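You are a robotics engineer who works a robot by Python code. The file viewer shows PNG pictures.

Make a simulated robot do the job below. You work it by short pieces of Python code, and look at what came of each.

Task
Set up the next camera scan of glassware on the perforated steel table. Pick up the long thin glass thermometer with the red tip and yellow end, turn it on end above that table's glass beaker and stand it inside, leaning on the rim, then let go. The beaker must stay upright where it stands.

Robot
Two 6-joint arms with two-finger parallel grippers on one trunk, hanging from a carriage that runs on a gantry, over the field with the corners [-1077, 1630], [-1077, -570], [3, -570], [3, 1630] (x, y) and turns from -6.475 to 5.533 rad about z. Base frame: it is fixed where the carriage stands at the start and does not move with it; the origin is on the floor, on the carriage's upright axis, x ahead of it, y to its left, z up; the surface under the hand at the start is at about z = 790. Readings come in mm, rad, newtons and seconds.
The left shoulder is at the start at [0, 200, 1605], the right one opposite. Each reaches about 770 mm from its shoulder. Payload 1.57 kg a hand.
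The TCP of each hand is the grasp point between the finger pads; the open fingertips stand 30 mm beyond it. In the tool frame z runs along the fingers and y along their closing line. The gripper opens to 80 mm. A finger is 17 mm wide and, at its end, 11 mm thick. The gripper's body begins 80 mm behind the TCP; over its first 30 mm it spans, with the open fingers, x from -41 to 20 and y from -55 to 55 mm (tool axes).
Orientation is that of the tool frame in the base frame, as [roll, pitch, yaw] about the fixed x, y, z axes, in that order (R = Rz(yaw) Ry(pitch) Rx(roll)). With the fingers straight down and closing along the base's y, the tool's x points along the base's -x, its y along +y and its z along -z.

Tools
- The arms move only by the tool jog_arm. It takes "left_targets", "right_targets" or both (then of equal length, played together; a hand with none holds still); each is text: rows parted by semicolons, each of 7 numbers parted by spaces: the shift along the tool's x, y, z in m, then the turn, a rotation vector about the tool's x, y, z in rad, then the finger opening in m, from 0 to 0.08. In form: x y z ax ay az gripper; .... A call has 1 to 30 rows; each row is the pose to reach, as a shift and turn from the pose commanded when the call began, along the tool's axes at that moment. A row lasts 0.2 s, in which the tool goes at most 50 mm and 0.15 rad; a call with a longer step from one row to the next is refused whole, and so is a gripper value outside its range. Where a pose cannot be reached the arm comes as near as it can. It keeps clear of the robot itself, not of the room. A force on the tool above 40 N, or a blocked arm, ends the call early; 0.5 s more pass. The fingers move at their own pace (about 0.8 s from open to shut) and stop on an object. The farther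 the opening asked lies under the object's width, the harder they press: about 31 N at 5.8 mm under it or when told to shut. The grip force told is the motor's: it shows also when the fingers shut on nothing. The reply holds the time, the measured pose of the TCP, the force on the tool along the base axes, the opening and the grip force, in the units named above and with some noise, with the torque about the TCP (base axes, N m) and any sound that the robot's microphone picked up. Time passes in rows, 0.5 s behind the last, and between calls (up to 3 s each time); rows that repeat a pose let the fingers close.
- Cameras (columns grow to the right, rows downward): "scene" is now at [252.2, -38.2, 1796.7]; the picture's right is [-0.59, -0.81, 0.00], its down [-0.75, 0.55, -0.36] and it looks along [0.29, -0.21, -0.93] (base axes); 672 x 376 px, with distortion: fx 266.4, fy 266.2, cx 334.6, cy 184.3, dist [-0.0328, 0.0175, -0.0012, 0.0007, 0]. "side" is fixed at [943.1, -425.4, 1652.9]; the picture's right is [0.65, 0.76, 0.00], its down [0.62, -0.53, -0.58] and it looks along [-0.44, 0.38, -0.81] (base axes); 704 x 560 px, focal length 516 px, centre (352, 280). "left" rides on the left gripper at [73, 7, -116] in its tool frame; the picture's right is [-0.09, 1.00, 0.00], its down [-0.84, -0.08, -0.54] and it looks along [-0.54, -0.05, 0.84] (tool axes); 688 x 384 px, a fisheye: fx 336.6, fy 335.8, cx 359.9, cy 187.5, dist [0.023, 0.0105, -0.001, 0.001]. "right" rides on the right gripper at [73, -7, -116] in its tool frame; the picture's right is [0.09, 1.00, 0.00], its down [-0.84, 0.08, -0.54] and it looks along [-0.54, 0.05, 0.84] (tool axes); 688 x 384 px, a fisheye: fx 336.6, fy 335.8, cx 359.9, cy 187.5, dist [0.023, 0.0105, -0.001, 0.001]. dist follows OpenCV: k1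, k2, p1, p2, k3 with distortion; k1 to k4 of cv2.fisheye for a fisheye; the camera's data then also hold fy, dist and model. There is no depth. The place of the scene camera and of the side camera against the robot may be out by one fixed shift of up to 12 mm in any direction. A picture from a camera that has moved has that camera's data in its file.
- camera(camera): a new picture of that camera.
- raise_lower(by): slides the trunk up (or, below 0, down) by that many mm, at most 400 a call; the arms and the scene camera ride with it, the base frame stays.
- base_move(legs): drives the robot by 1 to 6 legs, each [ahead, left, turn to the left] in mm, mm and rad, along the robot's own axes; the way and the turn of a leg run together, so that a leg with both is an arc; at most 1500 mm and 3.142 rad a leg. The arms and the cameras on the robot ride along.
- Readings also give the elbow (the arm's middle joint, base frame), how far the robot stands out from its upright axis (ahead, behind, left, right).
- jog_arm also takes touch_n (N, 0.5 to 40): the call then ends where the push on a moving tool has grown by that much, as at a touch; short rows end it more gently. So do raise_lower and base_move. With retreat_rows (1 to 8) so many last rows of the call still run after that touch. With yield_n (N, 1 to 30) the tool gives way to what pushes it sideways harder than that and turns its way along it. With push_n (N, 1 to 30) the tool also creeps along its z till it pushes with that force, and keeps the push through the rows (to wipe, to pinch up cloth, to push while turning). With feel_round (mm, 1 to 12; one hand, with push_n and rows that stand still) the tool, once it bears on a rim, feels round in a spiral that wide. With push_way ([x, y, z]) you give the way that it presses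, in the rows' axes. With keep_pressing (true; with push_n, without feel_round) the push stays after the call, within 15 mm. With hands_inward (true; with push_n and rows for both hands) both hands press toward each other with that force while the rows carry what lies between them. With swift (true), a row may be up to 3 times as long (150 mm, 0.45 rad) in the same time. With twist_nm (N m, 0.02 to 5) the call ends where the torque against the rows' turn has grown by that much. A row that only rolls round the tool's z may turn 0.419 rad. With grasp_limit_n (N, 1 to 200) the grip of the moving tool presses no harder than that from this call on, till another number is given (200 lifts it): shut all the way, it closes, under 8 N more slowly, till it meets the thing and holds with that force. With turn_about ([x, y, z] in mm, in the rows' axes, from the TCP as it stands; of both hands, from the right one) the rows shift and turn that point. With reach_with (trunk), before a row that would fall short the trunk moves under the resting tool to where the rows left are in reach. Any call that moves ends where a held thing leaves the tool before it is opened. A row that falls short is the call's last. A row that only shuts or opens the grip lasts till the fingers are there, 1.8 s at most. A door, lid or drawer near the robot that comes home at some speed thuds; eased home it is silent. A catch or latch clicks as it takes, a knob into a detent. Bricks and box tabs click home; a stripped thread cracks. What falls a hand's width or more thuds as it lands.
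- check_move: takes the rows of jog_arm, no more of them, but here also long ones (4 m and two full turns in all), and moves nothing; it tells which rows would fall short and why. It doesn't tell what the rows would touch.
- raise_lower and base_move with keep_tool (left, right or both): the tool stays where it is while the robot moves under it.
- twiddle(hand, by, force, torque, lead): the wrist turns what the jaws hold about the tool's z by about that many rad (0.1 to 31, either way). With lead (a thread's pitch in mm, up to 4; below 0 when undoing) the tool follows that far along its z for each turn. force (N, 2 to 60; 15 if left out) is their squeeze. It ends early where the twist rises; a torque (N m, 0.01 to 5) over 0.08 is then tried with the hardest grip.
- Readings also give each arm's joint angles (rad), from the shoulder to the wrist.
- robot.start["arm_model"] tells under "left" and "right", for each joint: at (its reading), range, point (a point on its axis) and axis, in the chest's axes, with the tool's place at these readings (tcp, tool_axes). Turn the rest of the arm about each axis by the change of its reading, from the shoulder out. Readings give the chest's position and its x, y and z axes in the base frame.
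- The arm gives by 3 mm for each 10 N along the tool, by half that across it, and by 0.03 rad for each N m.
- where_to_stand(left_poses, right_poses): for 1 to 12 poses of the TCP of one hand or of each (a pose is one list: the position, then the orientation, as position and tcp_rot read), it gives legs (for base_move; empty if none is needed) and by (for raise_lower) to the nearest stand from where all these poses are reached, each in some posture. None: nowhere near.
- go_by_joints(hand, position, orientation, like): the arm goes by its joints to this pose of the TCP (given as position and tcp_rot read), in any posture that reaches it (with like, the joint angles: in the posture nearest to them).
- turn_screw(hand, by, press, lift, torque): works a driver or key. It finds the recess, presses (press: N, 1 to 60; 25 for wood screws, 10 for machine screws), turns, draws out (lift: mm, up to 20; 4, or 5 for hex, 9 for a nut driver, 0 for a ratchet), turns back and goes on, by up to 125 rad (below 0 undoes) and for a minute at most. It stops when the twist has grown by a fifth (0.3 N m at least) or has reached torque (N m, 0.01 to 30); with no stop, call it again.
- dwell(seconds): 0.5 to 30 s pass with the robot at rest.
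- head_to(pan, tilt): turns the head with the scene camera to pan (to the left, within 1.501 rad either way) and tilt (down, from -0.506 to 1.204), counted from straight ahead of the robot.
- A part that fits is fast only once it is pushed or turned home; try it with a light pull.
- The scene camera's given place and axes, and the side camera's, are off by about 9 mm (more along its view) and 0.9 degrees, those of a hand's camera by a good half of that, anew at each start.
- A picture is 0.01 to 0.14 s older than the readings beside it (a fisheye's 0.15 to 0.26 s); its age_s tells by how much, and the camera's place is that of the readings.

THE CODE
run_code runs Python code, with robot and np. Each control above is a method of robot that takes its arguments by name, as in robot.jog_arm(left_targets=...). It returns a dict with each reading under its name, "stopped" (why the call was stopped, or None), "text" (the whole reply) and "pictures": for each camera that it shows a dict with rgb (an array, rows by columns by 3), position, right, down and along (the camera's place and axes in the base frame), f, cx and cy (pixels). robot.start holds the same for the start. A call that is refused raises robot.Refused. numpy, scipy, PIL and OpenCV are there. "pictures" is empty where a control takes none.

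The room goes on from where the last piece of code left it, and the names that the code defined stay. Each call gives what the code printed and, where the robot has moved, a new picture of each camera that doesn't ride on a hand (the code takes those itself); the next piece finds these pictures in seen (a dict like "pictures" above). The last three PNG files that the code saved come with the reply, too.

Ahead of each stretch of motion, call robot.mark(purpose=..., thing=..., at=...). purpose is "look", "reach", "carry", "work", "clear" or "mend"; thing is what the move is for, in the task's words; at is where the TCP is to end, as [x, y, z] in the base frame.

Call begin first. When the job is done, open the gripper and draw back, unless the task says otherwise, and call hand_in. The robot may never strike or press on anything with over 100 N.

Request:
begin()

```text
The code runs in /workdir/runs/start0.
t: 0.0
left_position: [320.1, 199.1, 999.6]
left_tcp_rot: [3.14, 0.5, -3.141]
left_ft_force: [0.0, 0.1, -0.3]
left_wrist_torque: [-0.02, 0.02, 0.0]
left_gripper_width: 80.0
left_finger_force: 0.1
left_joint angles: [0.0, -0.113, 0.0, 1.381, -0.002, -0.764, 0.002]
left_elbow: [0.2, 199.4, 1298.1]
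right_position: [382.6, -252.4, 1000.4]
right_tcp_rot: [-3.141, 0.001, -3.14]
right_ft_force: [-0.1, -0.1, 0.0]
right_wrist_torque: [0.01, 0.03, 0.03]
right_gripper_width: 80.1
right_finger_force: 0.0
right_joint angles: [0.133, 0.667, 0.0, 0.293, 0.0, -0.96, -0.133]
right_elbow: [215.0, -225.7, 1388.4]
trunk travel left (down, up): [-604.0, 32.0]
robot x, y, heading: [0.2, 0.4, -0.002]
stands out: [426.0, 94.0, 263.0, 306.0]
chest position: [-0.5, 1.6, 1604.4]
chest axes: [[1.0, 0.0, 0.0], [0.0, 1.0, 0.0], [0.0, 0.0, 1.0]]
head pan, tilt: [-0.63, 1.201]
at 0 s; pictures: scene, side
```

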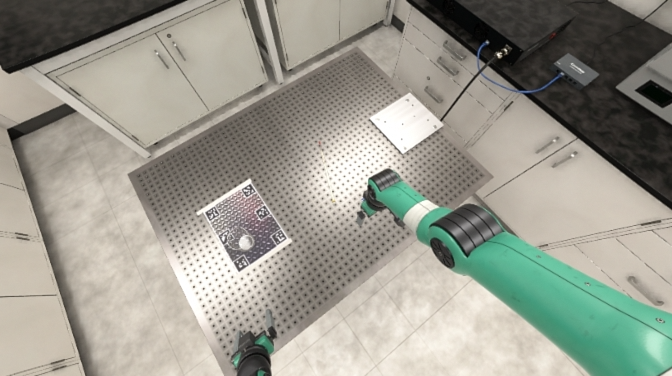

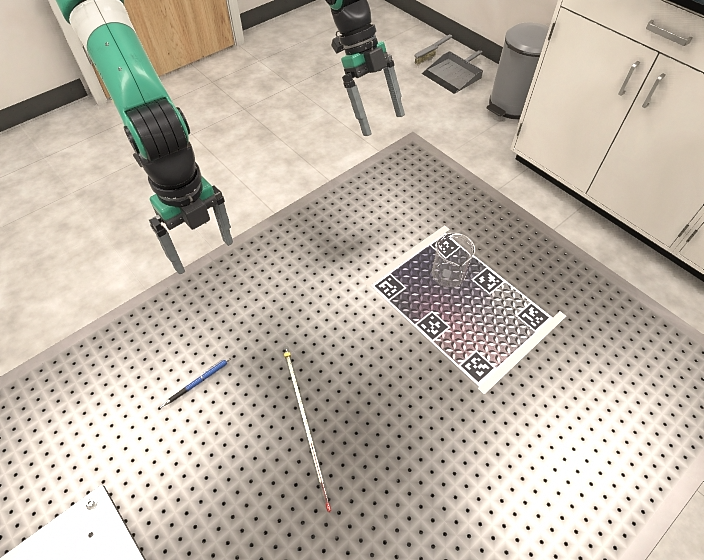

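```python
from PIL import Image
import cv2, json
s=robot.start
print(s.keys())
print(s['arm_model'])
P={}
for c in ['scene','side','left','right']:
    r=robot.camera(camera=c)
    P[c]=r['pictures'][c]
    print(c,{k:v for k,v in P[c].items() if k!='rgb'})
def crop(p,x0,y0,x1,y1,k,name):
    im=Image.fromarray(p['rgb'][y0:y1,x0:x1]).resize(((x1-x0)*k,(y1-y0)*k),Image.BICUBIC); im.save(name)
crop(P['side'],400,200,520,320,8,'a.png')
crop(P['scene'],190,160,410,290,5,'b.png')
Image.fromarray(np.vstack([P['left']['rgb'],P['right']['rgb']])).save('c.png')
```

```text
dict_keys(['stopped', 'text', 't', 'left_position', 'left_tcp_rot', 'left_ft_force', 'left_wrist_torque', 'left_gripper_width', 'left_finger_force', 'left_joint angles', 'left_elbow', 'right_position', 'right_tcp_rot', 'right_ft_force', 'right_wrist_torque', 'right_gripper_width', 'right_finger_force', 'right_joint angles', 'right_elbow', 'trunk travel left (down, up)', 'robot x, y, heading', 'stands out', 'chest position', 'chest axes', 'head pan, tilt', 'pictures', 'arm_model'])
{'left': {'at': [-0.00017, -0.11432, 0.0, 1.37986, -0.00105, -0.76428, 0.00157], 'range': [[-1.8675, 1.8675], [-1.15192, 2.16421], [0.0, 0.0], [0.03491, 2.56563], [-2.86234, 2.86234], [-0.95993, 2.00713], [-3.00197, 3.00197]], 'point': [[0.0, 199.6, 95.2], [0.0, 199.6, 0.0], [-10.4, 199.6, -90.3], [-1.3, 199.6, -304.7], [60.4, 199.6, -359.2], [212.8, 199.5, -407.2], [246.5, 199.6, -468.6]], 'axis': [[0.0, 0.0, 1.0], [-0.0002, -1.0, 0.0], [0.0, 0.0, 0.0], [-0.0002, -1.0, 0.0], [-0.9538, 0.0002, 0.3005], [-0.0005, -1.0, -0.0009], [-0.4805, -0.0006, 0.877]], 'slides': [False, False, False, False, False, False, False], 'tcp': [320.9, 199.7, -604.6], 'tool_axes': [[-0.877, -0.0007, -0.4805], [-0.0009, 1.0, 0.0002], [0.4805, 0.0006, -0.877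]]}, 'right': {'at': [0.13352, 0.66654, 0.0, 0.29356, 0.0, -0.95993, -0.13352], 'range': [[-1.8675, 1.8675], [-1.15192, 2.16421], [0.0, 0.0], [0.03491, 2.56563], [-2.86234, 2.86234], [-0.95993, 2.00713], [-3.00197, 3.00197]], 'point': [[0.0, -199.6, 95.2], [0.0, -199.6, 0.0], [55.7, -207.0, -71.4], [211.6, -228.0, -217.4], [253.7, -233.6, -287.9], [383.5, -251.1, -379.6], [383.5, -251.1, -449.6]], 'axis': [[0.0, 0.0, -1.0], [-0.1331, -0.9911, 0.0], [0.0, 0.0, 0.0], [-0.1331, -0.9911, 0.0], [0.8119, -0.109, -0.5735], [-0.133, -0.9911, 0.0], [0.0001, -0.0001, -1.0]], 'slides': [False, False, False, False, False, False, False], 'tcp': [383.5, -251.1, -604.6], 'tool_axes': [[-1.0, 0.0, -0.0001], [0.0, 1.0, -0.0001], [0.0001, -0.0001, -1.0]]}}
scene {'position': array([ 252.2,  -38.2, 1796.7]), 'right': array([-0.5887, -0.8084,  0.    ]), 'down': array([-0.7534,  0.5487, -0.3624]), 'along': array([ 0.2929, -0.2133, -0.932 ]), 'f': 266.4, 'cx': 334.6, 'cy': 184.3, 'fy': 266.2, 'dist': array([-0.0328,  0.0175, -0.0012,  0.0007,  0.    ]), 'model': 'radial', 'age_s': 0.037}
side {'position': array([ 943.1, -425.4, 1652.9]), 'right': array([0.6548, 0.7558, 0.    ]), 'down': array([ 0.6159, -0.5336, -0.5796]), 'along': array([-0.438 ,  0.3795, -0.8149]), 'f': 516.2, 'cx': 352.0, 'cy': 280.0, 'age_s': 0.043}
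left {'position': array([ 201.5,  207.5, 1066.8]), 'right': array([0.0801, 0.9958, 0.0437]), 'down': array([ 0.4732, -0.0766,  0.8776]), 'along': array([ 0.8773, -0.0496, -0.4774]), 'f': 336.6, 'cx': 359.9, 'cy': 187.5, 'fy': 335.8, 'dist': array([ 0.023 ,  0.0105, -0.001 ,  0.001 ]), 'model': 'fisheye', 'age_s': 0.229}
right {'position': array([ 310.1, -258. , 1115.9]), 'right': array([-9.410e-02,  9.955e-01, -8.000e-04]), 'down': array([0.8371, 0.0795, 0.5413]), 'along': array([ 0.539 ,  0.0504, -0.8408]), 'f': 336.6, 'cx': 359.9, 'cy': 187.5, 'fy': 335.8, 'dist': array([ 0.023 ,  0.0105, -0.001 ,  0.001 ]), 'model': 'fisheye', 'age_s': 0.2}
at 0 s; pictures: a.png, b.png, c.png
```

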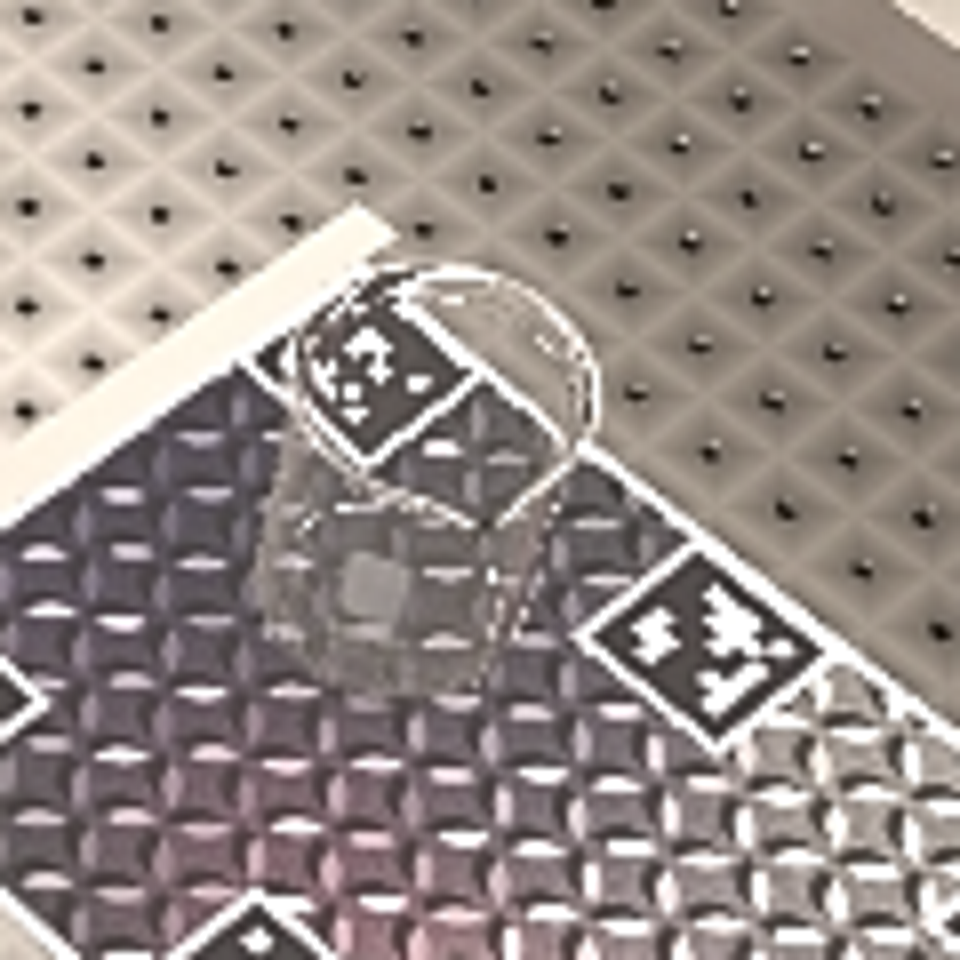

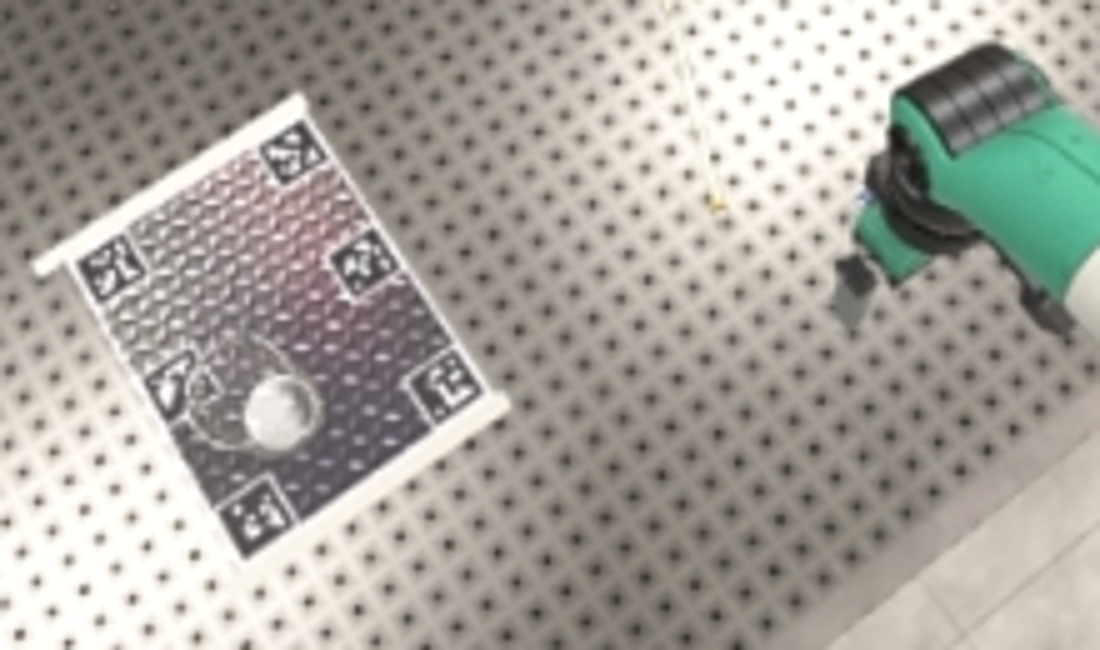

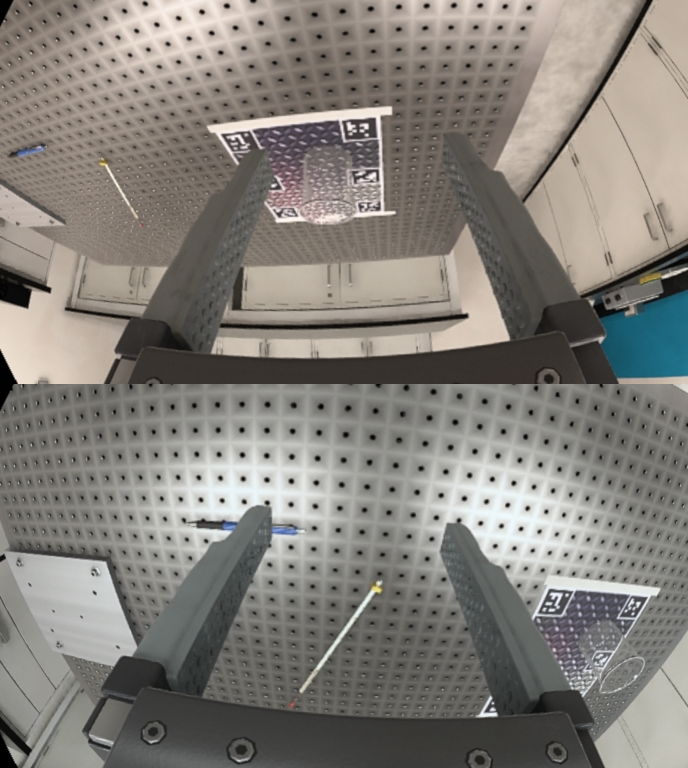

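```python
from scipy.spatial.transform import Rotation as Rot
from scipy.optimize import least_squares
def Kof(p): return np.array([[p['f'],0,p['cx']],[0,p.get('fy',p['f']),p['cy']],[0,0,1.]])
def Rof(p): return np.array([p['right'],p['down'],p['along']])
def ray(p,u,v):
    pt=np.array([[[u,v]]],float);K=Kof(p)
    if p.get('model')=='fisheye': n=cv2.fisheye.undistortPoints(pt,K,np.array(p['dist'],float))[0,0]
    elif 'dist' in p: n=cv2.undistortPoints(pt,K,np.array(p['dist'],float))[0,0]
    else: n=[(u-p['cx'])/p['f'],(v-p['cy'])/p['f']]
    d=Rof(p).T@np.array([n[0],n[1],1]);return d/np.linalg.norm(d)
def proj(p,X):
    X=np.atleast_2d(np.array(X,float));c=(X-p['position'])@Rof(p).T;K=Kof(p)
    if p.get('model')=='fisheye': return cv2.fisheye.projectPoints(c.reshape(-1,1,3),np.zeros(3),np.zeros(3),K,np.array(p['dist'],float))[0][:,0]
    return cv2.projectPoints(c.reshape(-1,1,3),np.zeros(3),np.zeros(3),K,np.array(p.get('dist',np.zeros(5)),float))[0][:,0]
def onz(p,u,v,z):
    d=ray(p,u,v);return p['position']+d*(z-p['position'][2])/d[2]
def tri(obs):
    A=np.zeros((3,3));b=np.zeros(3)
    for p,u,v in obs:
        d=ray(p,u,v);M=np.eye(3)-np.outer(d,d);A+=M;b+=M@p['position']
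    X=np.linalg.solve(A,b)
    return X,[np.round(proj(p,X)[0]-[u,v],1) for p,u,v in obs]
def tile(items,name,k=10,h=20):
    ims=[]
    for p,u,v in items:
        a=np.pad(p['rgb'],((h,h),(h,h),(0,0)))[v:v+2*h,u:u+2*h]
        ims.append(np.array(Image.fromarray(a).resize((2*h*k,2*h*k),Image.BICUBIC)))
    while len(ims)%3: ims.append(ims[0]*0)
    Image.fromarray(np.vstack([np.hstack(ims[i:i+3]) for i in range(0,len(ims),3)])).save(name)
crop(P['side'],260,335,360,525,6,'a.png')
crop(P['right'],270,180,410,340,7,'b.png')
crop(P['left'],270,100,410,240,7,'c.png')
for n,pts in dict(side=[(287,354),(328,509),(447,274),(160,407),(228,361)],right=[(377,204),(292,323),(600,252)],left=[(103,162),(141,226),(327,162)],scene=[(333,201),(246,242)]).items():
    print(n,[np.round(onz(P[n],u,v,793),0) for u,v in pts])
```

```text
side [array([ 529., -226.,  793.]), array([ 787., -339.,  793.]), array([598., 133., 793.]), array([ 467., -455.,  793.]), array([ 470., -317.,  793.])]
right [array([ 538., -216.,  793.]), array([ 799., -327.,  793.]), array([604., 159., 793.])]
left [array([ 548., -237.,  793.]), array([ 813., -355.,  793.]), array([617., 137., 793.])]
scene [array([ 514., -221.,  793.]), array([575., 137., 793.])]
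at 0 s; pictures: a.png, b.png, c.png
```

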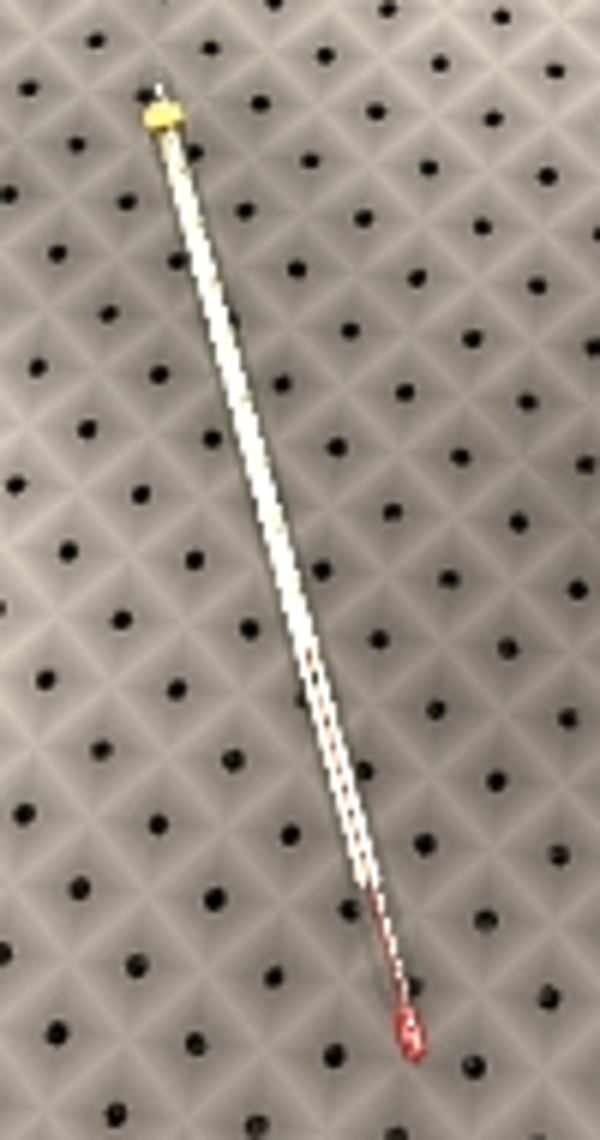

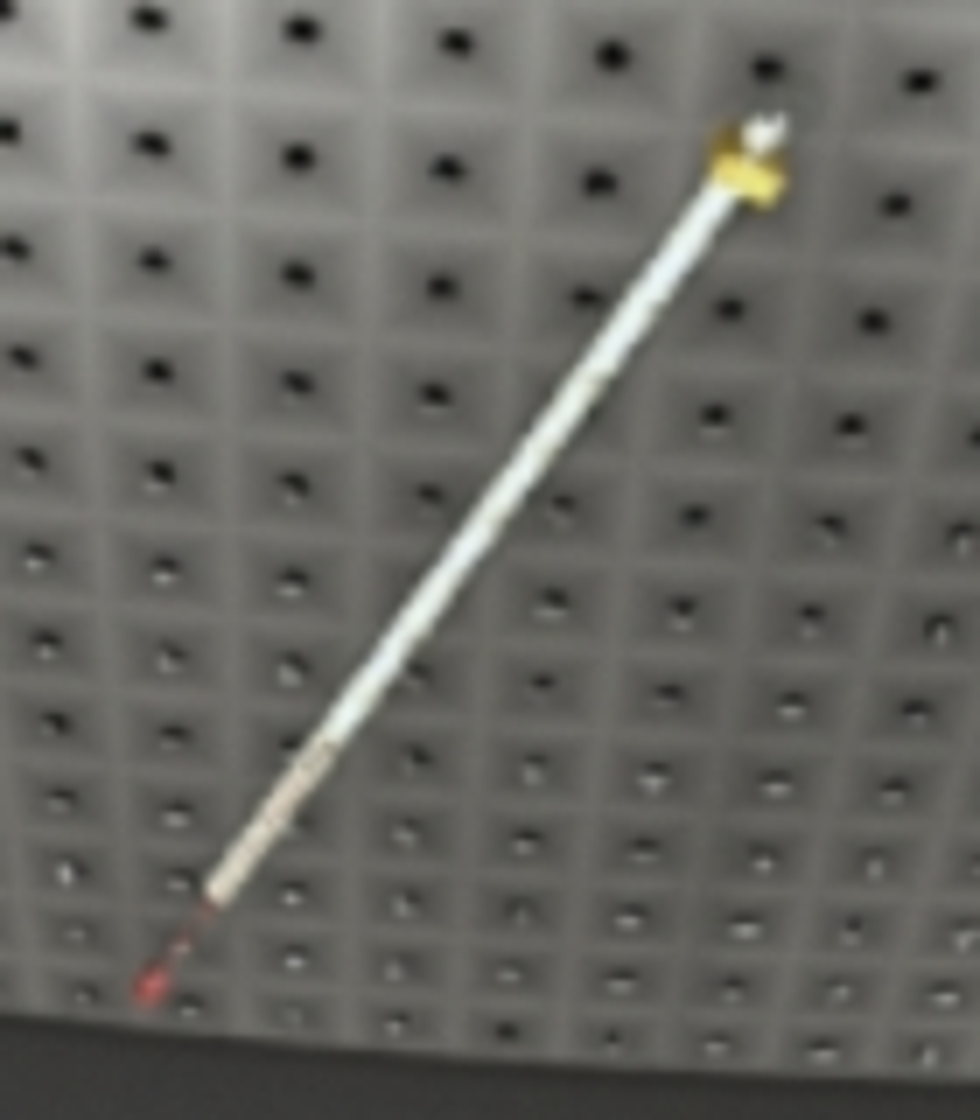

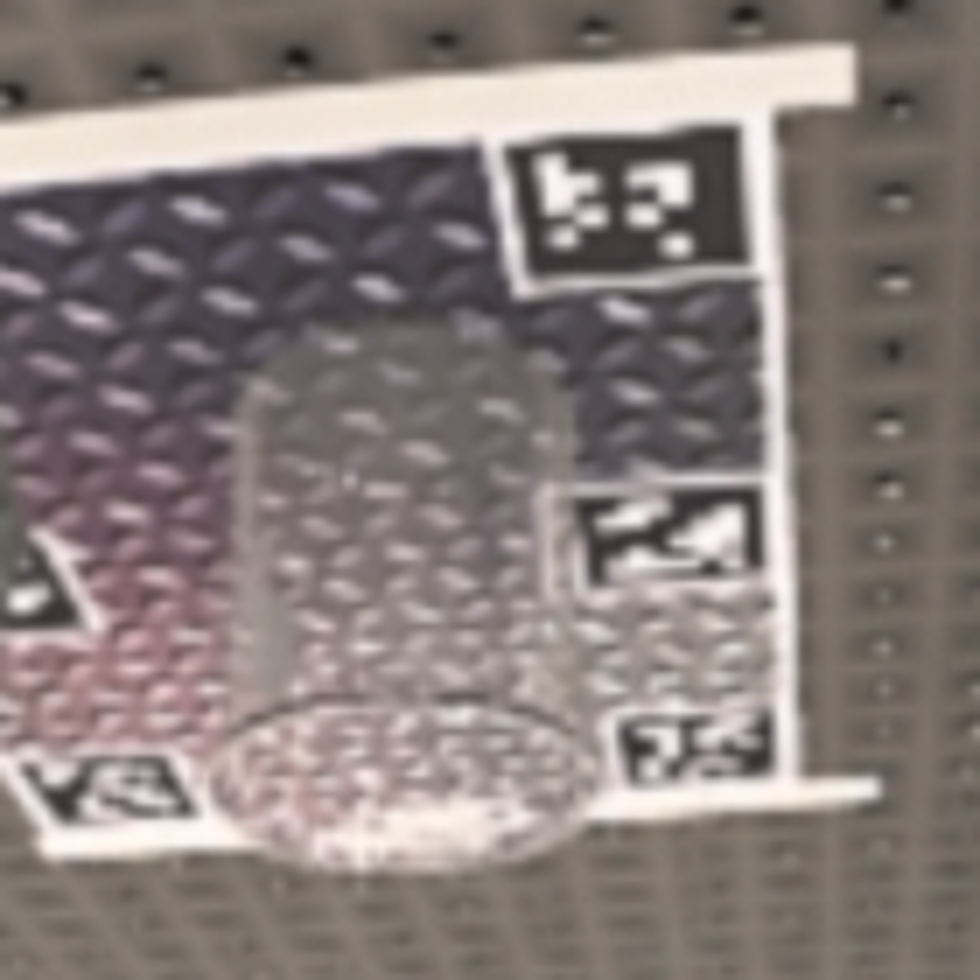

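```python
from scipy import ndimage as ni
def holes(p,sig=1.3,th=0.12):
    g=p['rgb'].astype(float).mean(2)
    a=ni.gaussian_filter(g,sig);b=ni.gaussian_filter(g,sig*2.5)
    d=(b-a)/(b+10)
    m=(d==ni.maximum_filter(d,5))&(d>th)
    out=[]
    for v,u in zip(*np.nonzero(m)):
        if 2<u<g.shape[1]-3 and 2<v<g.shape[0]-3:
            du=(d[v,u-1]-d[v,u+1])/(2*(d[v,u-1]-2*d[v,u]+d[v,u+1]));dv=(d[v-1,u]-d[v+1,u])/(2*(d[v-1,u]-2*d[v,u]+d[v+1,u]))
            out.append((u+du,v+dv))
    return np.array(out)
def ortho(p,x0=250,x1=900,y0=-500,y1=300,z=790,k=1.0):
    xs=np.arange(x1,x0,-1/k);ys=np.arange(y1,y0,-1/k)
    X,Y=np.meshgrid(xs,ys,indexing='ij')
    uv=proj(p,np.c_[X.ravel(),Y.ravel(),np.full(X.size,z)]).reshape(*X.shape,2).astype(np.float32)
    return cv2.remap(p['rgb'],uv[...,0],uv[...,1],cv2.INTER_CUBIC)
o={c:ortho(P[c]) for c in P}
Image.fromarray(np.vstack([np.hstack([o['side'],o['scene']]),np.hstack([o['left'],o['right']])])).save('a.png')
```

```text
at 0 s; pictures: a.png
```

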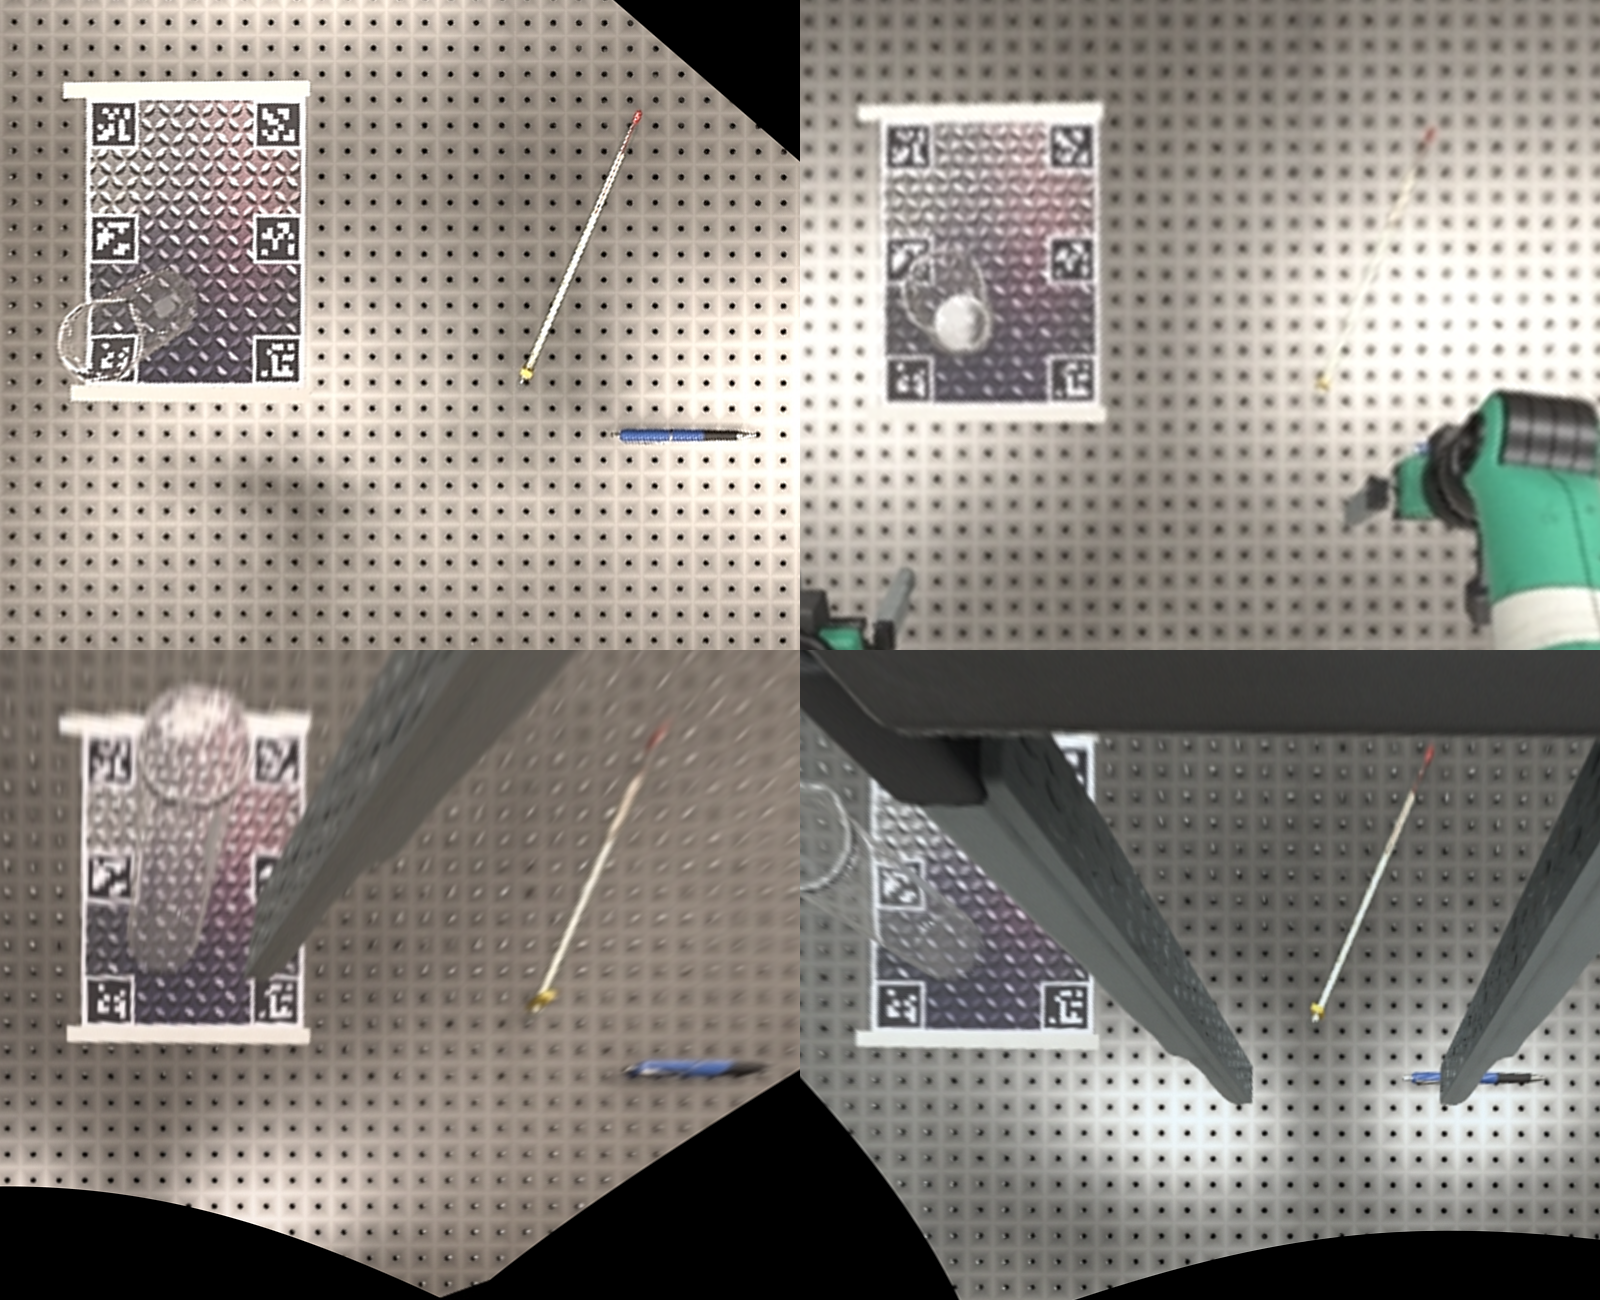

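```python
def o2w(px,py,c):
    ox,oy=dict(side=(0,0),scene=(800,0),left=(0,650),right=(800,650))[c]
    return np.array([900-(py-oy),300-(px-ox),790.])
# tag centres (near-left, near-right, far-left, far-right), red tip, pen
cm=dict(side=[(113,359),(277,359),(114,124),(278,123),(637,117),(620,436)],
 scene=[(909,380),(1072,381),(908,146),(1071,146),(1430,134),None],
 left=[(108,1001),(277,1001),(108,761),(279,760),(660,734),None],
 right=[(899,1004),(1066,1007),None,None,(1430,754),(1411,1078)])
def adj(p,x):
    q=dict(p);R=Rof(p)@Rot.from_rotvec(x[3:]).as_matrix().T
    q['right'],q['down'],q['along']=R;q['position']=p['position']+x[:3];return q
H={c:holes(P[c],1.0 if c=='scene' else 1.2,0.07 if c=='scene' else 0.13) for c in P}
# lattice in side cam
W=np.array([onz(P['side'],u,v,790) for u,v in H['side']])
h0=W[np.argmin(np.linalg.norm(W-o2w(526,383,'side'),axis=1))];print(h0)
def lat(ij,L): 
    c,s_=np.cos(L[3]),np.sin(L[3]);ij=np.array(ij,float)
    return np.c_[L[0]+L[4]*(c*ij[:,0]-s_*ij[:,1]),L[1]+L[4]*(s_*ij[:,0]+c*ij[:,1]),np.full(len(ij),L[2])]
def match(p,h,L,tol,cen=None,rad=1e9):
    W=np.array([onz(p,u,v,L[2]) for u,v in h]);c,s_=np.cos(L[3]),np.sin(L[3])
    d=(W[:,:2]-L[:2])@np.array([[c,-s_],[s_,c]])/L[4];ij=np.round(d)
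    ok=(np.linalg.norm(d-ij,axis=1)*L[4]<tol)&(W[:,0]>270)&(W[:,0]<1000)&(W[:,1]>-560)&(W[:,1]<290)&~((W[:,0]>480)&(W[:,0]<835)&(W[:,1]>-20)&(W[:,1]<245))
    if cen is not None: ok&=np.linalg.norm(W[:,:2]-cen,axis=1)<rad
    return h[ok],ij[ok]
L0=np.array([h0[0],h0[1],790,0,25.7])
def icp(p,h,L,x=np.zeros(6),cen=(500,-150),rads=(100,150,220,300,450,700,700)):
    for rad in rads:
        uv,ij=match(adj(p,x),h,L,6 if rad<400 else 4,np.array(cen),rad)
        r=least_squares(lambda y:np.r_[(proj(adj(p,y),lat(ij,L))-uv).ravel()/0.3,(y-x)[:3]/15,(y-x)[3:]/0.02],x,loss='soft_l1',x_scale=[1,1,1,.002,.002,.002]);x=r.x
    e=np.linalg.norm(proj(adj(p,x),lat(ij,L))-uv,axis=1);k=e<0.8
    return x,uv[k],ij[k],np.median(e)
M={};X0={}
for c in P:
    x=np.zeros(6)
    if c!='side':
        idx=[i for i in range(6) if cm[c][i]]
        uv=proj(P[c],[o2w(*cm[c][i],c) for i in idx]);Xs=[onz(adj(P['side'],X0['side']),*proj(P['side'],o2w(*cm['side'][i],'side'))[0],790) for i in idx]
        x=least_squares(lambda y:np.r_[(proj(adj(P[c],y),Xs)-uv).ravel(),y[:3]/10,y[3:]/0.015],x,x_scale=[1,1,1,.002,.002,.002]).x
    x,uv,ij,e=icp(P[c],H[c],L0,x,cen=(470,0) if c=='left' else (500,-150))
    M[c]=(uv,ij);X0[c]=x;print(c,x.round(4),len(uv),len(H[c]),e)
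cs=list(P)
def res(z):
    L=z[:5];r=[]
    for i,c in enumerate(cs):
        y=z[5+6*i:11+6*i];uv,ij=M[c]
        sp,sr=(7,0.009) if c in('side','scene') else (3,0.006)
        r+= [(proj(adj(P[c],y),lat(ij,L))-uv).ravel()/0.6,y[:3]/sp,y[3:]/sr]
    return np.concatenate(r+[[(L[2]-790)/6]])
z=least_squares(res,np.r_[L0,np.concatenate([X0[c] for c in cs])],x_scale='jac').x
L=z[:5];print(L);Q={}
for i,c in enumerate(cs): X0[c]=z[5+6*i:11+6*i];Q[c]=adj(P[c],X0[c]);print(c,X0[c].round(4))
o={c:ortho(Q[c],z=L[2]) for c in P}
Image.fromarray(np.vstack([np.hstack([o['side'],o['scene']]),np.hstack([o['left'],o['right']])])).save('a.png')
```

```text
[ 517.61639351 -226.46203169  790.        ]
Traceback (most recent call last):
  File "code4", line 38, in <module>
    uv=proj(P[c],[o2w(*cm[c][i],c) for i in idx]);Xs=[onz(adj(P['side'],X0['side']),*proj(P['side'],o2w(*cm['side'][i],'side'))[0],790) for i in idx]
                                                                        ~~^^^^^^^^
KeyError: 'side'
at 0 s; pictures: none, as the robot has not moved
```

```python
cs=['side','scene','left','right']
for c in cs:
    x=np.zeros(6)
    if c!='side':
        idx=[i for i in range(6) if cm[c][i]]
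        uv=proj(P[c],[o2w(*cm[c][i],c) for i in idx]);Xs=[onz(adj(P['side'],X0['side']),*proj(P['side'],o2w(*cm['side'][i],'side'))[0],790) for i in idx]
        x=least_squares(lambda y:np.r_[(proj(adj(P[c],y),Xs)-uv).ravel(),y[:3]/10,y[3:]/0.015],x,x_scale=[1,1,1,.002,.002,.002]).x
    x,uv,ij,e=icp(P[c],H[c],L0,x,cen=(470,0) if c=='left' else (500,-150))
    M[c]=(uv,ij);X0[c]=x;print(c,x.round(4),len(uv),len(H[c]),e)
def res(z):
    L=z[:5];r=[]
    for i,c in enumerate(cs):
        y=z[5+6*i:11+6*i];uv,ij=M[c]
        sp,sr=(7,0.009) if c in('side','scene') else (3,0.006)
        r+= [(proj(adj(P[c],y),lat(ij,L))-uv).ravel()/0.6,y[:3]/sp,y[3:]/sr]
    return np.concatenate(r+[[(L[2]-790)/6]])
np.set_printoptions(suppress=True,linewidth=150)
z=least_squares(res,np.r_[L0,np.concatenate([X0[c] for c in cs])],x_scale='jac').x
L=z[:5];print(L);Q={}
for i,c in enumerate(cs): X0[c]=z[5+6*i:11+6*i];Q[c]=adj(P[c],X0[c]);print(c,X0[c].round(4))
o={c:ortho(Q[c],z=L[2]) for c in P}
Image.fromarray(np.vstack([np.hstack([o['side'],o['scene']]),np.hstack([o['left'],o['right']])])).save('a.png')
```

```text
side [-2.5256e+00  2.4530e-01  1.7168e+00  1.0000e-04 -3.3000e-03  1.8000e-03] 697 1610 0.09190600790953182
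scene [ 6.2950e+00 -2.9150e-01  2.3508e+00 -4.2000e-03 -1.1300e-02 -4.4000e-03] 695 1980 0.0750663688401316
left [-4.6518e+00 -5.8831e+00 -5.8250e-01  2.3000e-03  4.1000e-03  2.1000e-03] 173 618 0.2745125320571203
right [-2.4324e+00 -9.5488e+00  6.9600e-01 -4.5000e-03 -8.0000e-04  1.5000e-03] 336 735 0.24989600471798656
[ 519.4314246  -219.93307745  790.54933645   -0.00189291   25.6346998 ]
side [-2.1488  6.4369  0.0586  0.0001 -0.0033 -0.0001]
scene [ 8.9881  5.9736  0.2997 -0.004  -0.0114 -0.0063]
left [-1.2     0.213  -0.7289  0.0022  0.0041  0.0001]
right [-0.0562 -2.4926  0.5263 -0.0045 -0.0005 -0.0005]
at 0 s; pictures: a.png
```

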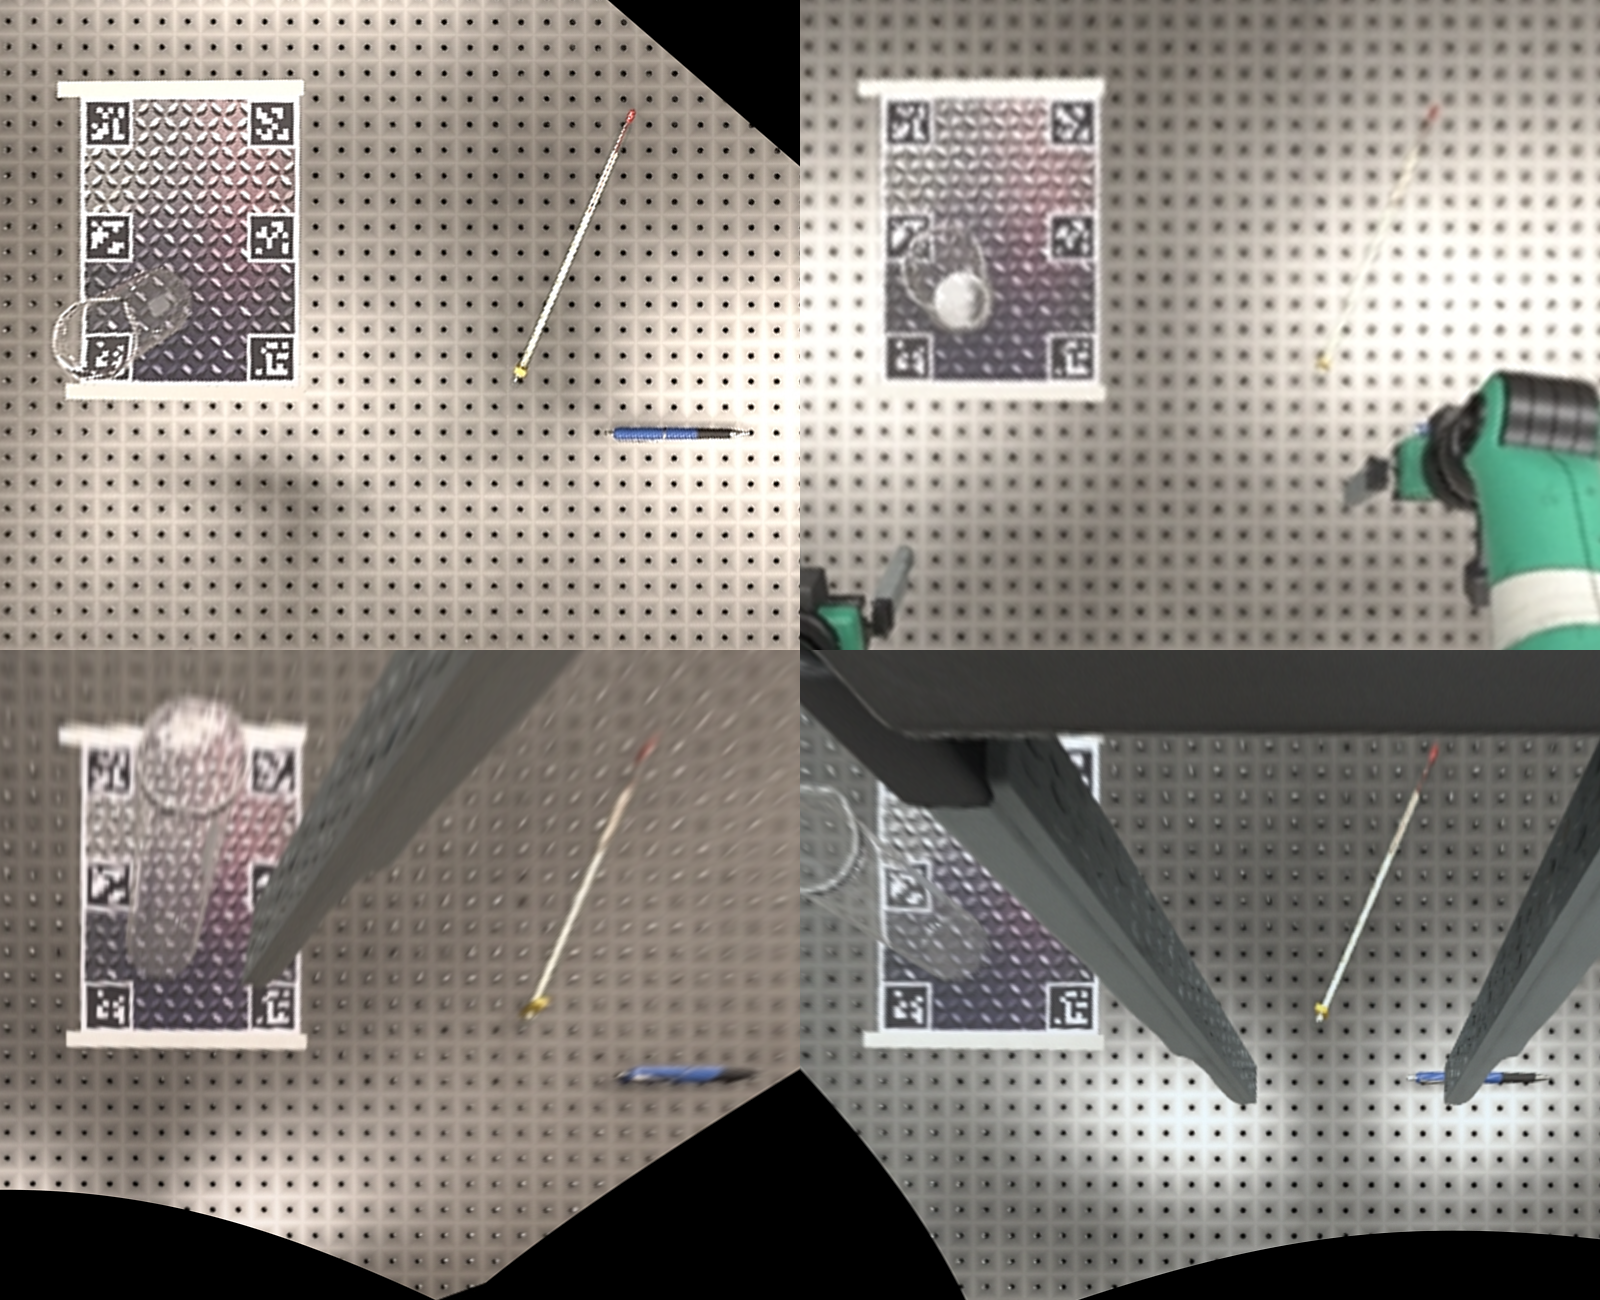

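```python
def c2(x0,y0,k,u,v): return (x0+(u+.5)/k-.5,y0+(v+.5)/k-.5)
sd=lambda u,v:(Q['side'],*c2(260,335,6,u,v)); rt=lambda u,v:(Q['right'],*c2(270,180,7,u,v))
for n,a,b in [('yel',(163,116),(748,170)),('top',(158,86),(772,115)),('scale_end',(370,885),(215,897)),('red',(411,1035),(150,988)),('tip',(415,1062),(140,1003))]:
    print(n,tri([sd(*a),rt(*b)]))
rim=dict(side=[c2(400,200,8,*q) for q in [(293,365),(310,315),(370,273),(450,267),(520,287),(575,330),(598,390),(585,440),(310,425),(350,472)]],
 left=[c2(270,100,7,*q) for q in [(208,775),(240,733),(310,705),(400,697),(500,706),(570,735),(606,780),(570,830),(490,862),(400,872),(300,855),(240,825)]])
def circ(c,r,n=180):
    t=np.linspace(0,2*np.pi,n);return np.c_[c[0]+r*np.cos(t),c[1]+r*np.sin(t),np.full(n,c[2])]
def rr(x): return [np.linalg.norm(onz(Q[c],u,v,x[2])[:2]-x[:2])-x[3] for c in rim for u,v in rim[c]]
r=least_squares(rr,[600,140,885,37]);B=r.x;print(B,np.round(r.fun,1))
def overlay(p,curves,x0,y0,x1,y1,k):
    im=np.array(Image.fromarray(p['rgb'][y0:y1,x0:x1]).resize(((x1-x0)*k,(y1-y0)*k),Image.BICUBIC))
    for cv in curves:
        for u,v in proj(p,cv): cv2.circle(im,(int((u-x0+.5)*k),int((v-y0+.5)*k)),1,(0,255,0),-1)
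    return im
cur=[circ(B,B[3],40),circ([B[0],B[1],791],34,40)]
ims=[]
for c in cs:
    u,v=proj(Q[c],[B[0],B[1],840])[0].astype(int);ims.append(overlay(Q[c],cur,u-55,v-55,u+55,v+55,6))
Image.fromarray(np.vstack([np.hstack(ims[:2]),np.hstack(ims[2:])])).save('a.png')
```

```text
yel (array([ 533.55040604, -221.97330185,  800.13685086]), [array([0., 0.]), array([0., 0.])])
top (array([ 523.54218124, -217.93102075,  798.61786657]), [array([-0.6,  0.4]), array([1.1, 0.3])])
scale_end (array([ 749.85857435, -315.3892478 ,  795.73412173]), [array([ 0.1, -0. ]), array([-0.1,  0. ])])
red (array([ 786.15388688, -331.39903305,  798.32093742]), [array([-0.1,  0.1]), array([0.1, 0.1])])
tip (array([ 792.01682938, -334.41227543,  798.99379852]), [array([ 0.1, -0. ]), array([-0.1,  0. ])])
[600.35622153 141.05312169 879.86329452  37.65716623] [-1.1 -0.6 -0.3 -0.9 -0.7 -0.5 -1.3 -1.9 -1.4 -0.2 -0.1  0.9  1.7  1.1  1.3  0.2  0.2  0.   1.6  2.9  0.4 -1.2]
at 0 s; pictures: a.png
```

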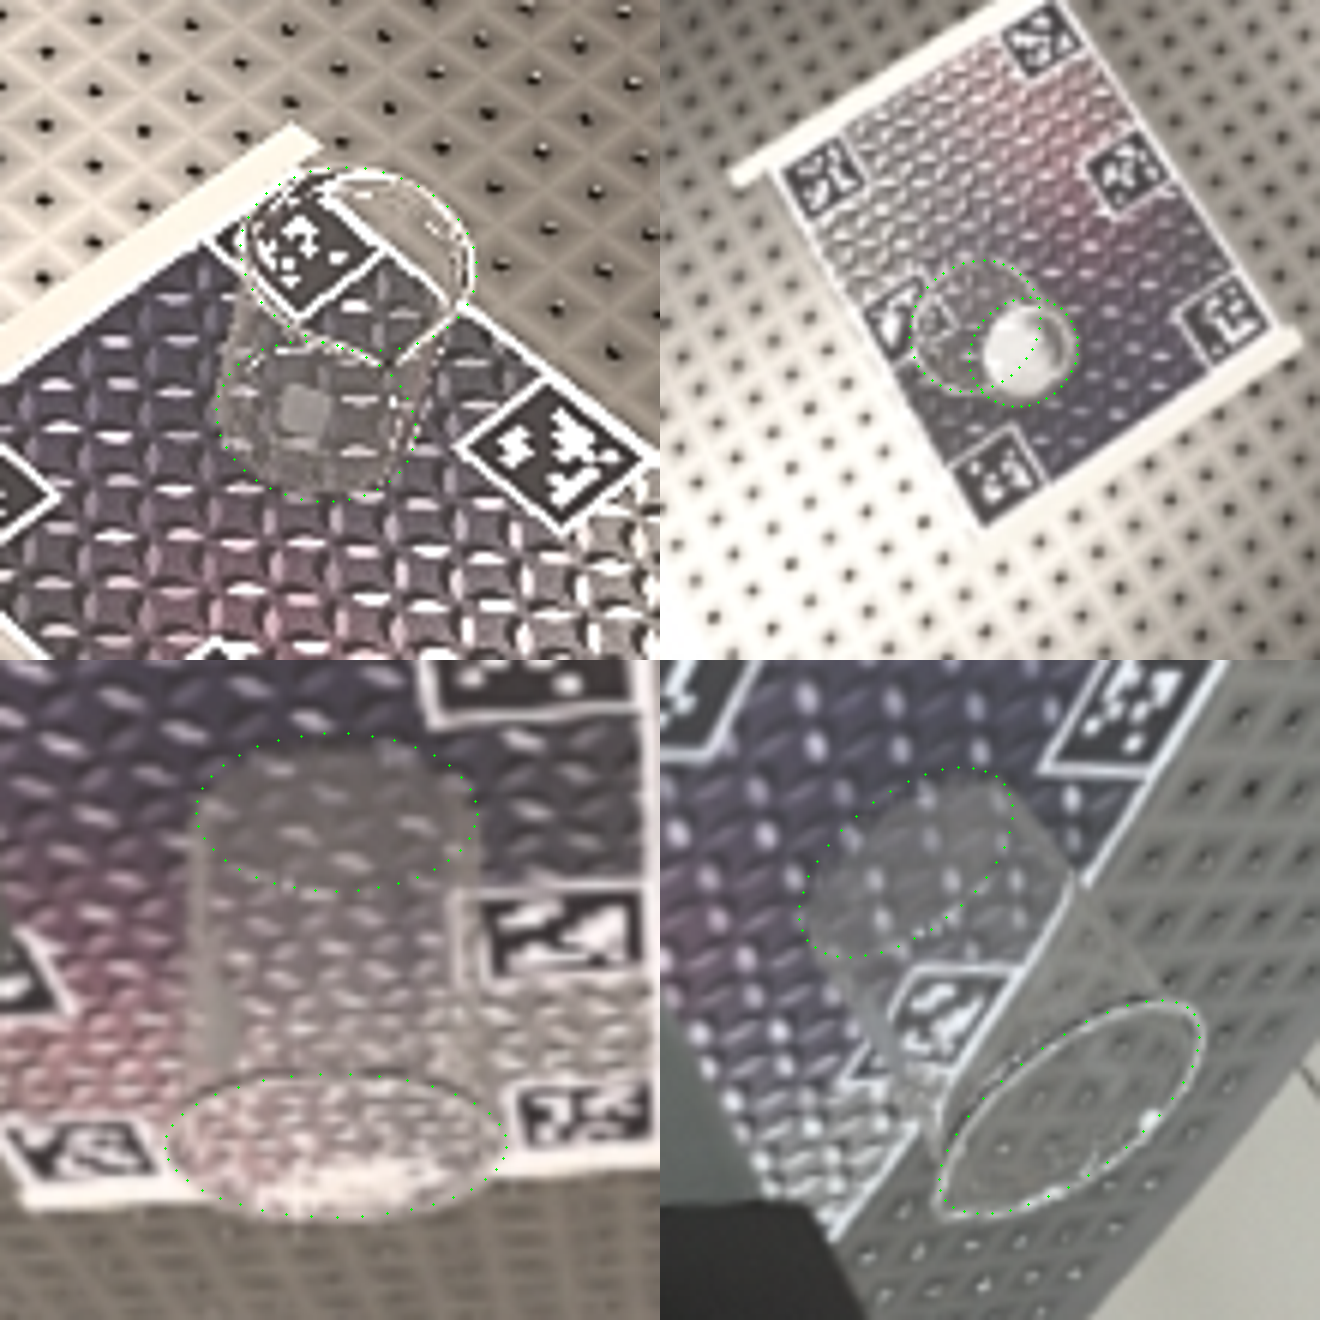

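```python
am=s['arm_model']['right'];J=[0,1,3,4,5,6]
at=np.array(am['at']);rng=np.array(am['range'])[J];pts=np.array(am['point']);axs=np.array(am['axis'])
TA=np.array(am['tool_axes']).T
def fk(q6):
    R=np.eye(3);t=np.zeros(3)
    for j,q in zip(J,q6):
        Rj=cv2.Rodrigues(axs[j]/np.linalg.norm(axs[j])*(q-at[j]))[0]
        t=t+R@(pts[j]-Rj@pts[j]);R=R@Rj
    return R@np.array(am['tcp'])+t,R@TA
def Rz(a): return Rot.from_euler('z',a).as_matrix()
def ik(p,R,st,q0):
    h,cy_,zs=st;pl=Rz(-h)@(p-np.array([0,cy_,zs]));Rl=Rz(-h)@R
    def f(q):
        a,b=fk(q);return np.r_[a-pl,200*cv2.Rodrigues(b@Rl.T)[0].ravel()]
    r=least_squares(f,np.clip(q0,rng[:,0]+1e-3,rng[:,1]-1e-3),bounds=(rng[:,0],rng[:,1]),max_nfev=40)
    return r.x,np.linalg.norm(r.fun),np.minimum(r.x-rng[:,0],rng[:,1]-r.x)
top=np.array([523.5,-217.7,796]);tip=np.array([792,-334,795.]);u=(tip-top);Lt=np.linalg.norm(u);u/=Lt
def frame(d,yv,al):
    # d: direction to the red tip, yv: closing line, al: fingers' lean toward the tip
    yv=yv-d*(d@yv);yv/=np.linalg.norm(yv);n=np.cross(-d,yv)
    zt=np.cos(al)*n+np.sin(al)*d;return np.c_[np.cross(yv,zt),yv,zt]
def keyposes(al,sg,phi):
    g=top+u*sg;R0=frame(u,np.cross([0,0,1],u),al);l=Lt-sg
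    e=np.array([np.cos(phi),np.sin(phi),0]);yv=np.cross([0,0,1],-e)
    Rv=frame(np.array([0,0,-1.]),yv,al);th=np.radians(35)
    d=-(e*np.sin(th)+np.array([0,0,np.cos(th)]));Rl=frame(d,yv,al)
    b=np.array([B[0],B[1],0])
    return [(g-26*R0[:,2],R0),(g-26*R0[:,2]+[0,0,60],R0),(b+[0,0,910+l]-26*Rv[:,2],Rv),(b+[0,0,815+l]-26*Rv[:,2],Rv),(b-27*e+[0,0,797]-d*l-26*Rl[:,2],Rl)]
import itertools,time
t0=time.time();out=[]
for al,h,cy_,zs in itertools.product([0.2,0.35],[0.8,1.1],[-100,0],[1280,1330,1380]):
    K=keyposes(al,95,np.radians(60));ms=[];es=[]
    for i,(p,R) in enumerate(K):
        q,e,m=ik(p,R,(h,cy_,zs),np.array([h,.7,.5,0,-.7,0 if i<2 else 2.6]));ms.append(m.min());es.append(e)
    print(al,h,cy_,zs,np.round(es,0),np.round(ms,2))
print(time.time()-t0)
print([np.round(onz(Q['side'],*a,790)) for a in [(413,131),(0,377),(703,335)]],[np.round(onz(Q['side'],*a,0)) for a in [(515,160),(703,280),(490,112),(100,103),(240,45)]])
```

```text
0.2 0.8 -100 1280 [46. 85. 12.  0.  1.] [0.   0.   0.   0.16 0.  ]
0.2 0.8 -100 1330 [21. 52.  0.  0.  5.] [0.   0.   0.04 0.28 0.22]
0.2 0.8 -100 1380 [ 0. 25.  0.  0. 22.] [0.03 0.   0.17 0.36 0.22]
0.2 0.8 0 1280 [36. 74. 36. 10. 52.] [0. 0. 0. 0. 0.]
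0.2 0.8 0 1330 [14. 42. 22.  0. 27.] [0.   0.   0.   0.02 0.  ]
0.2 0.8 0 1380 [ 6. 18.  9.  0.  0.] [0.13 0.   0.   0.09 0.01]
0.2 1.1 -100 1280 [ 68. 108.  26.   0.  47.] [0.   0.   0.   0.04 0.  ]
0.2 1.1 -100 1330 [41. 75. 10.  0. 22.] [0.   0.   0.   0.16 0.  ]
0.2 1.1 -100 1380 [20. 46.  0.  0.  0.] [0.   0.   0.05 0.25 0.05]
0.2 1.1 0 1280 [50. 89. 50. 26. 74.] [0. 0. 0. 0. 0.]
0.2 1.1 0 1330 [27. 56. 37. 16. 52.] [0. 0. 0. 0. 0.]
0.2 1.1 0 1380 [ 4. 31. 25.  7. 28.] [0. 0. 0. 0. 0.]
0.35 0.8 -100 1280 [59. 90. 38.  5.  9.] [0.   0.   0.   0.   0.05]
0.35 0.8 -100 1330 [41. 64. 21.  0. 19.] [0.   0.   0.   0.11 0.17]
0.35 0.8 -100 1380 [ 3. 44.  3.  0. 34.] [0.   0.   0.   0.25 0.22]
0.35 0.8 0 1280 [55. 81. 61. 31. 30.] [0. 0. 0. 0. 0.]
0.35 0.8 0 1330 [33. 58. 45. 15. 20.] [0. 0. 0. 0. 0.]
0.35 0.8 0 1380 [ 0. 41. 29.  0.  4.] [0.05 0.   0.   0.   0.  ]
0.35 1.1 -100 1280 [ 82. 115.  52.  19.  31.] [0. 0. 0. 0. 0.]
0.35 1.1 -100 1330 [48. 87. 35.  1. 24.] [0. 0. 0. 0. 0.]
0.35 1.1 -100 1380 [15. 65. 17.  0.  3.] [0.   0.   0.   0.13 0.  ]
0.35 1.1 0 1280 [68. 96. 74. 45. 77.] [0. 0. 0. 0. 0.]
0.35 1.1 0 1330 [40. 72. 58. 30. 58.] [0. 0. 0. 0. 0.]
0.35 1.1 0 1380 [ 4. 54. 43. 17. 47.] [0. 0. 0. 0. 0.]
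1.2895174026489258
[array([228., 409., 790.]), array([ 228., -639.,  790.]), array([1016.,  405.,  790.])] [array([  38., 1382.,    0.]), array([ 961., 1394.,    0.]), array([-274., 1570.,    0.]), array([-1639.,    98.,     0.]), array([-1622.,   950.,     0.])]
at 0 s; pictures: none, as the robot has not moved
```

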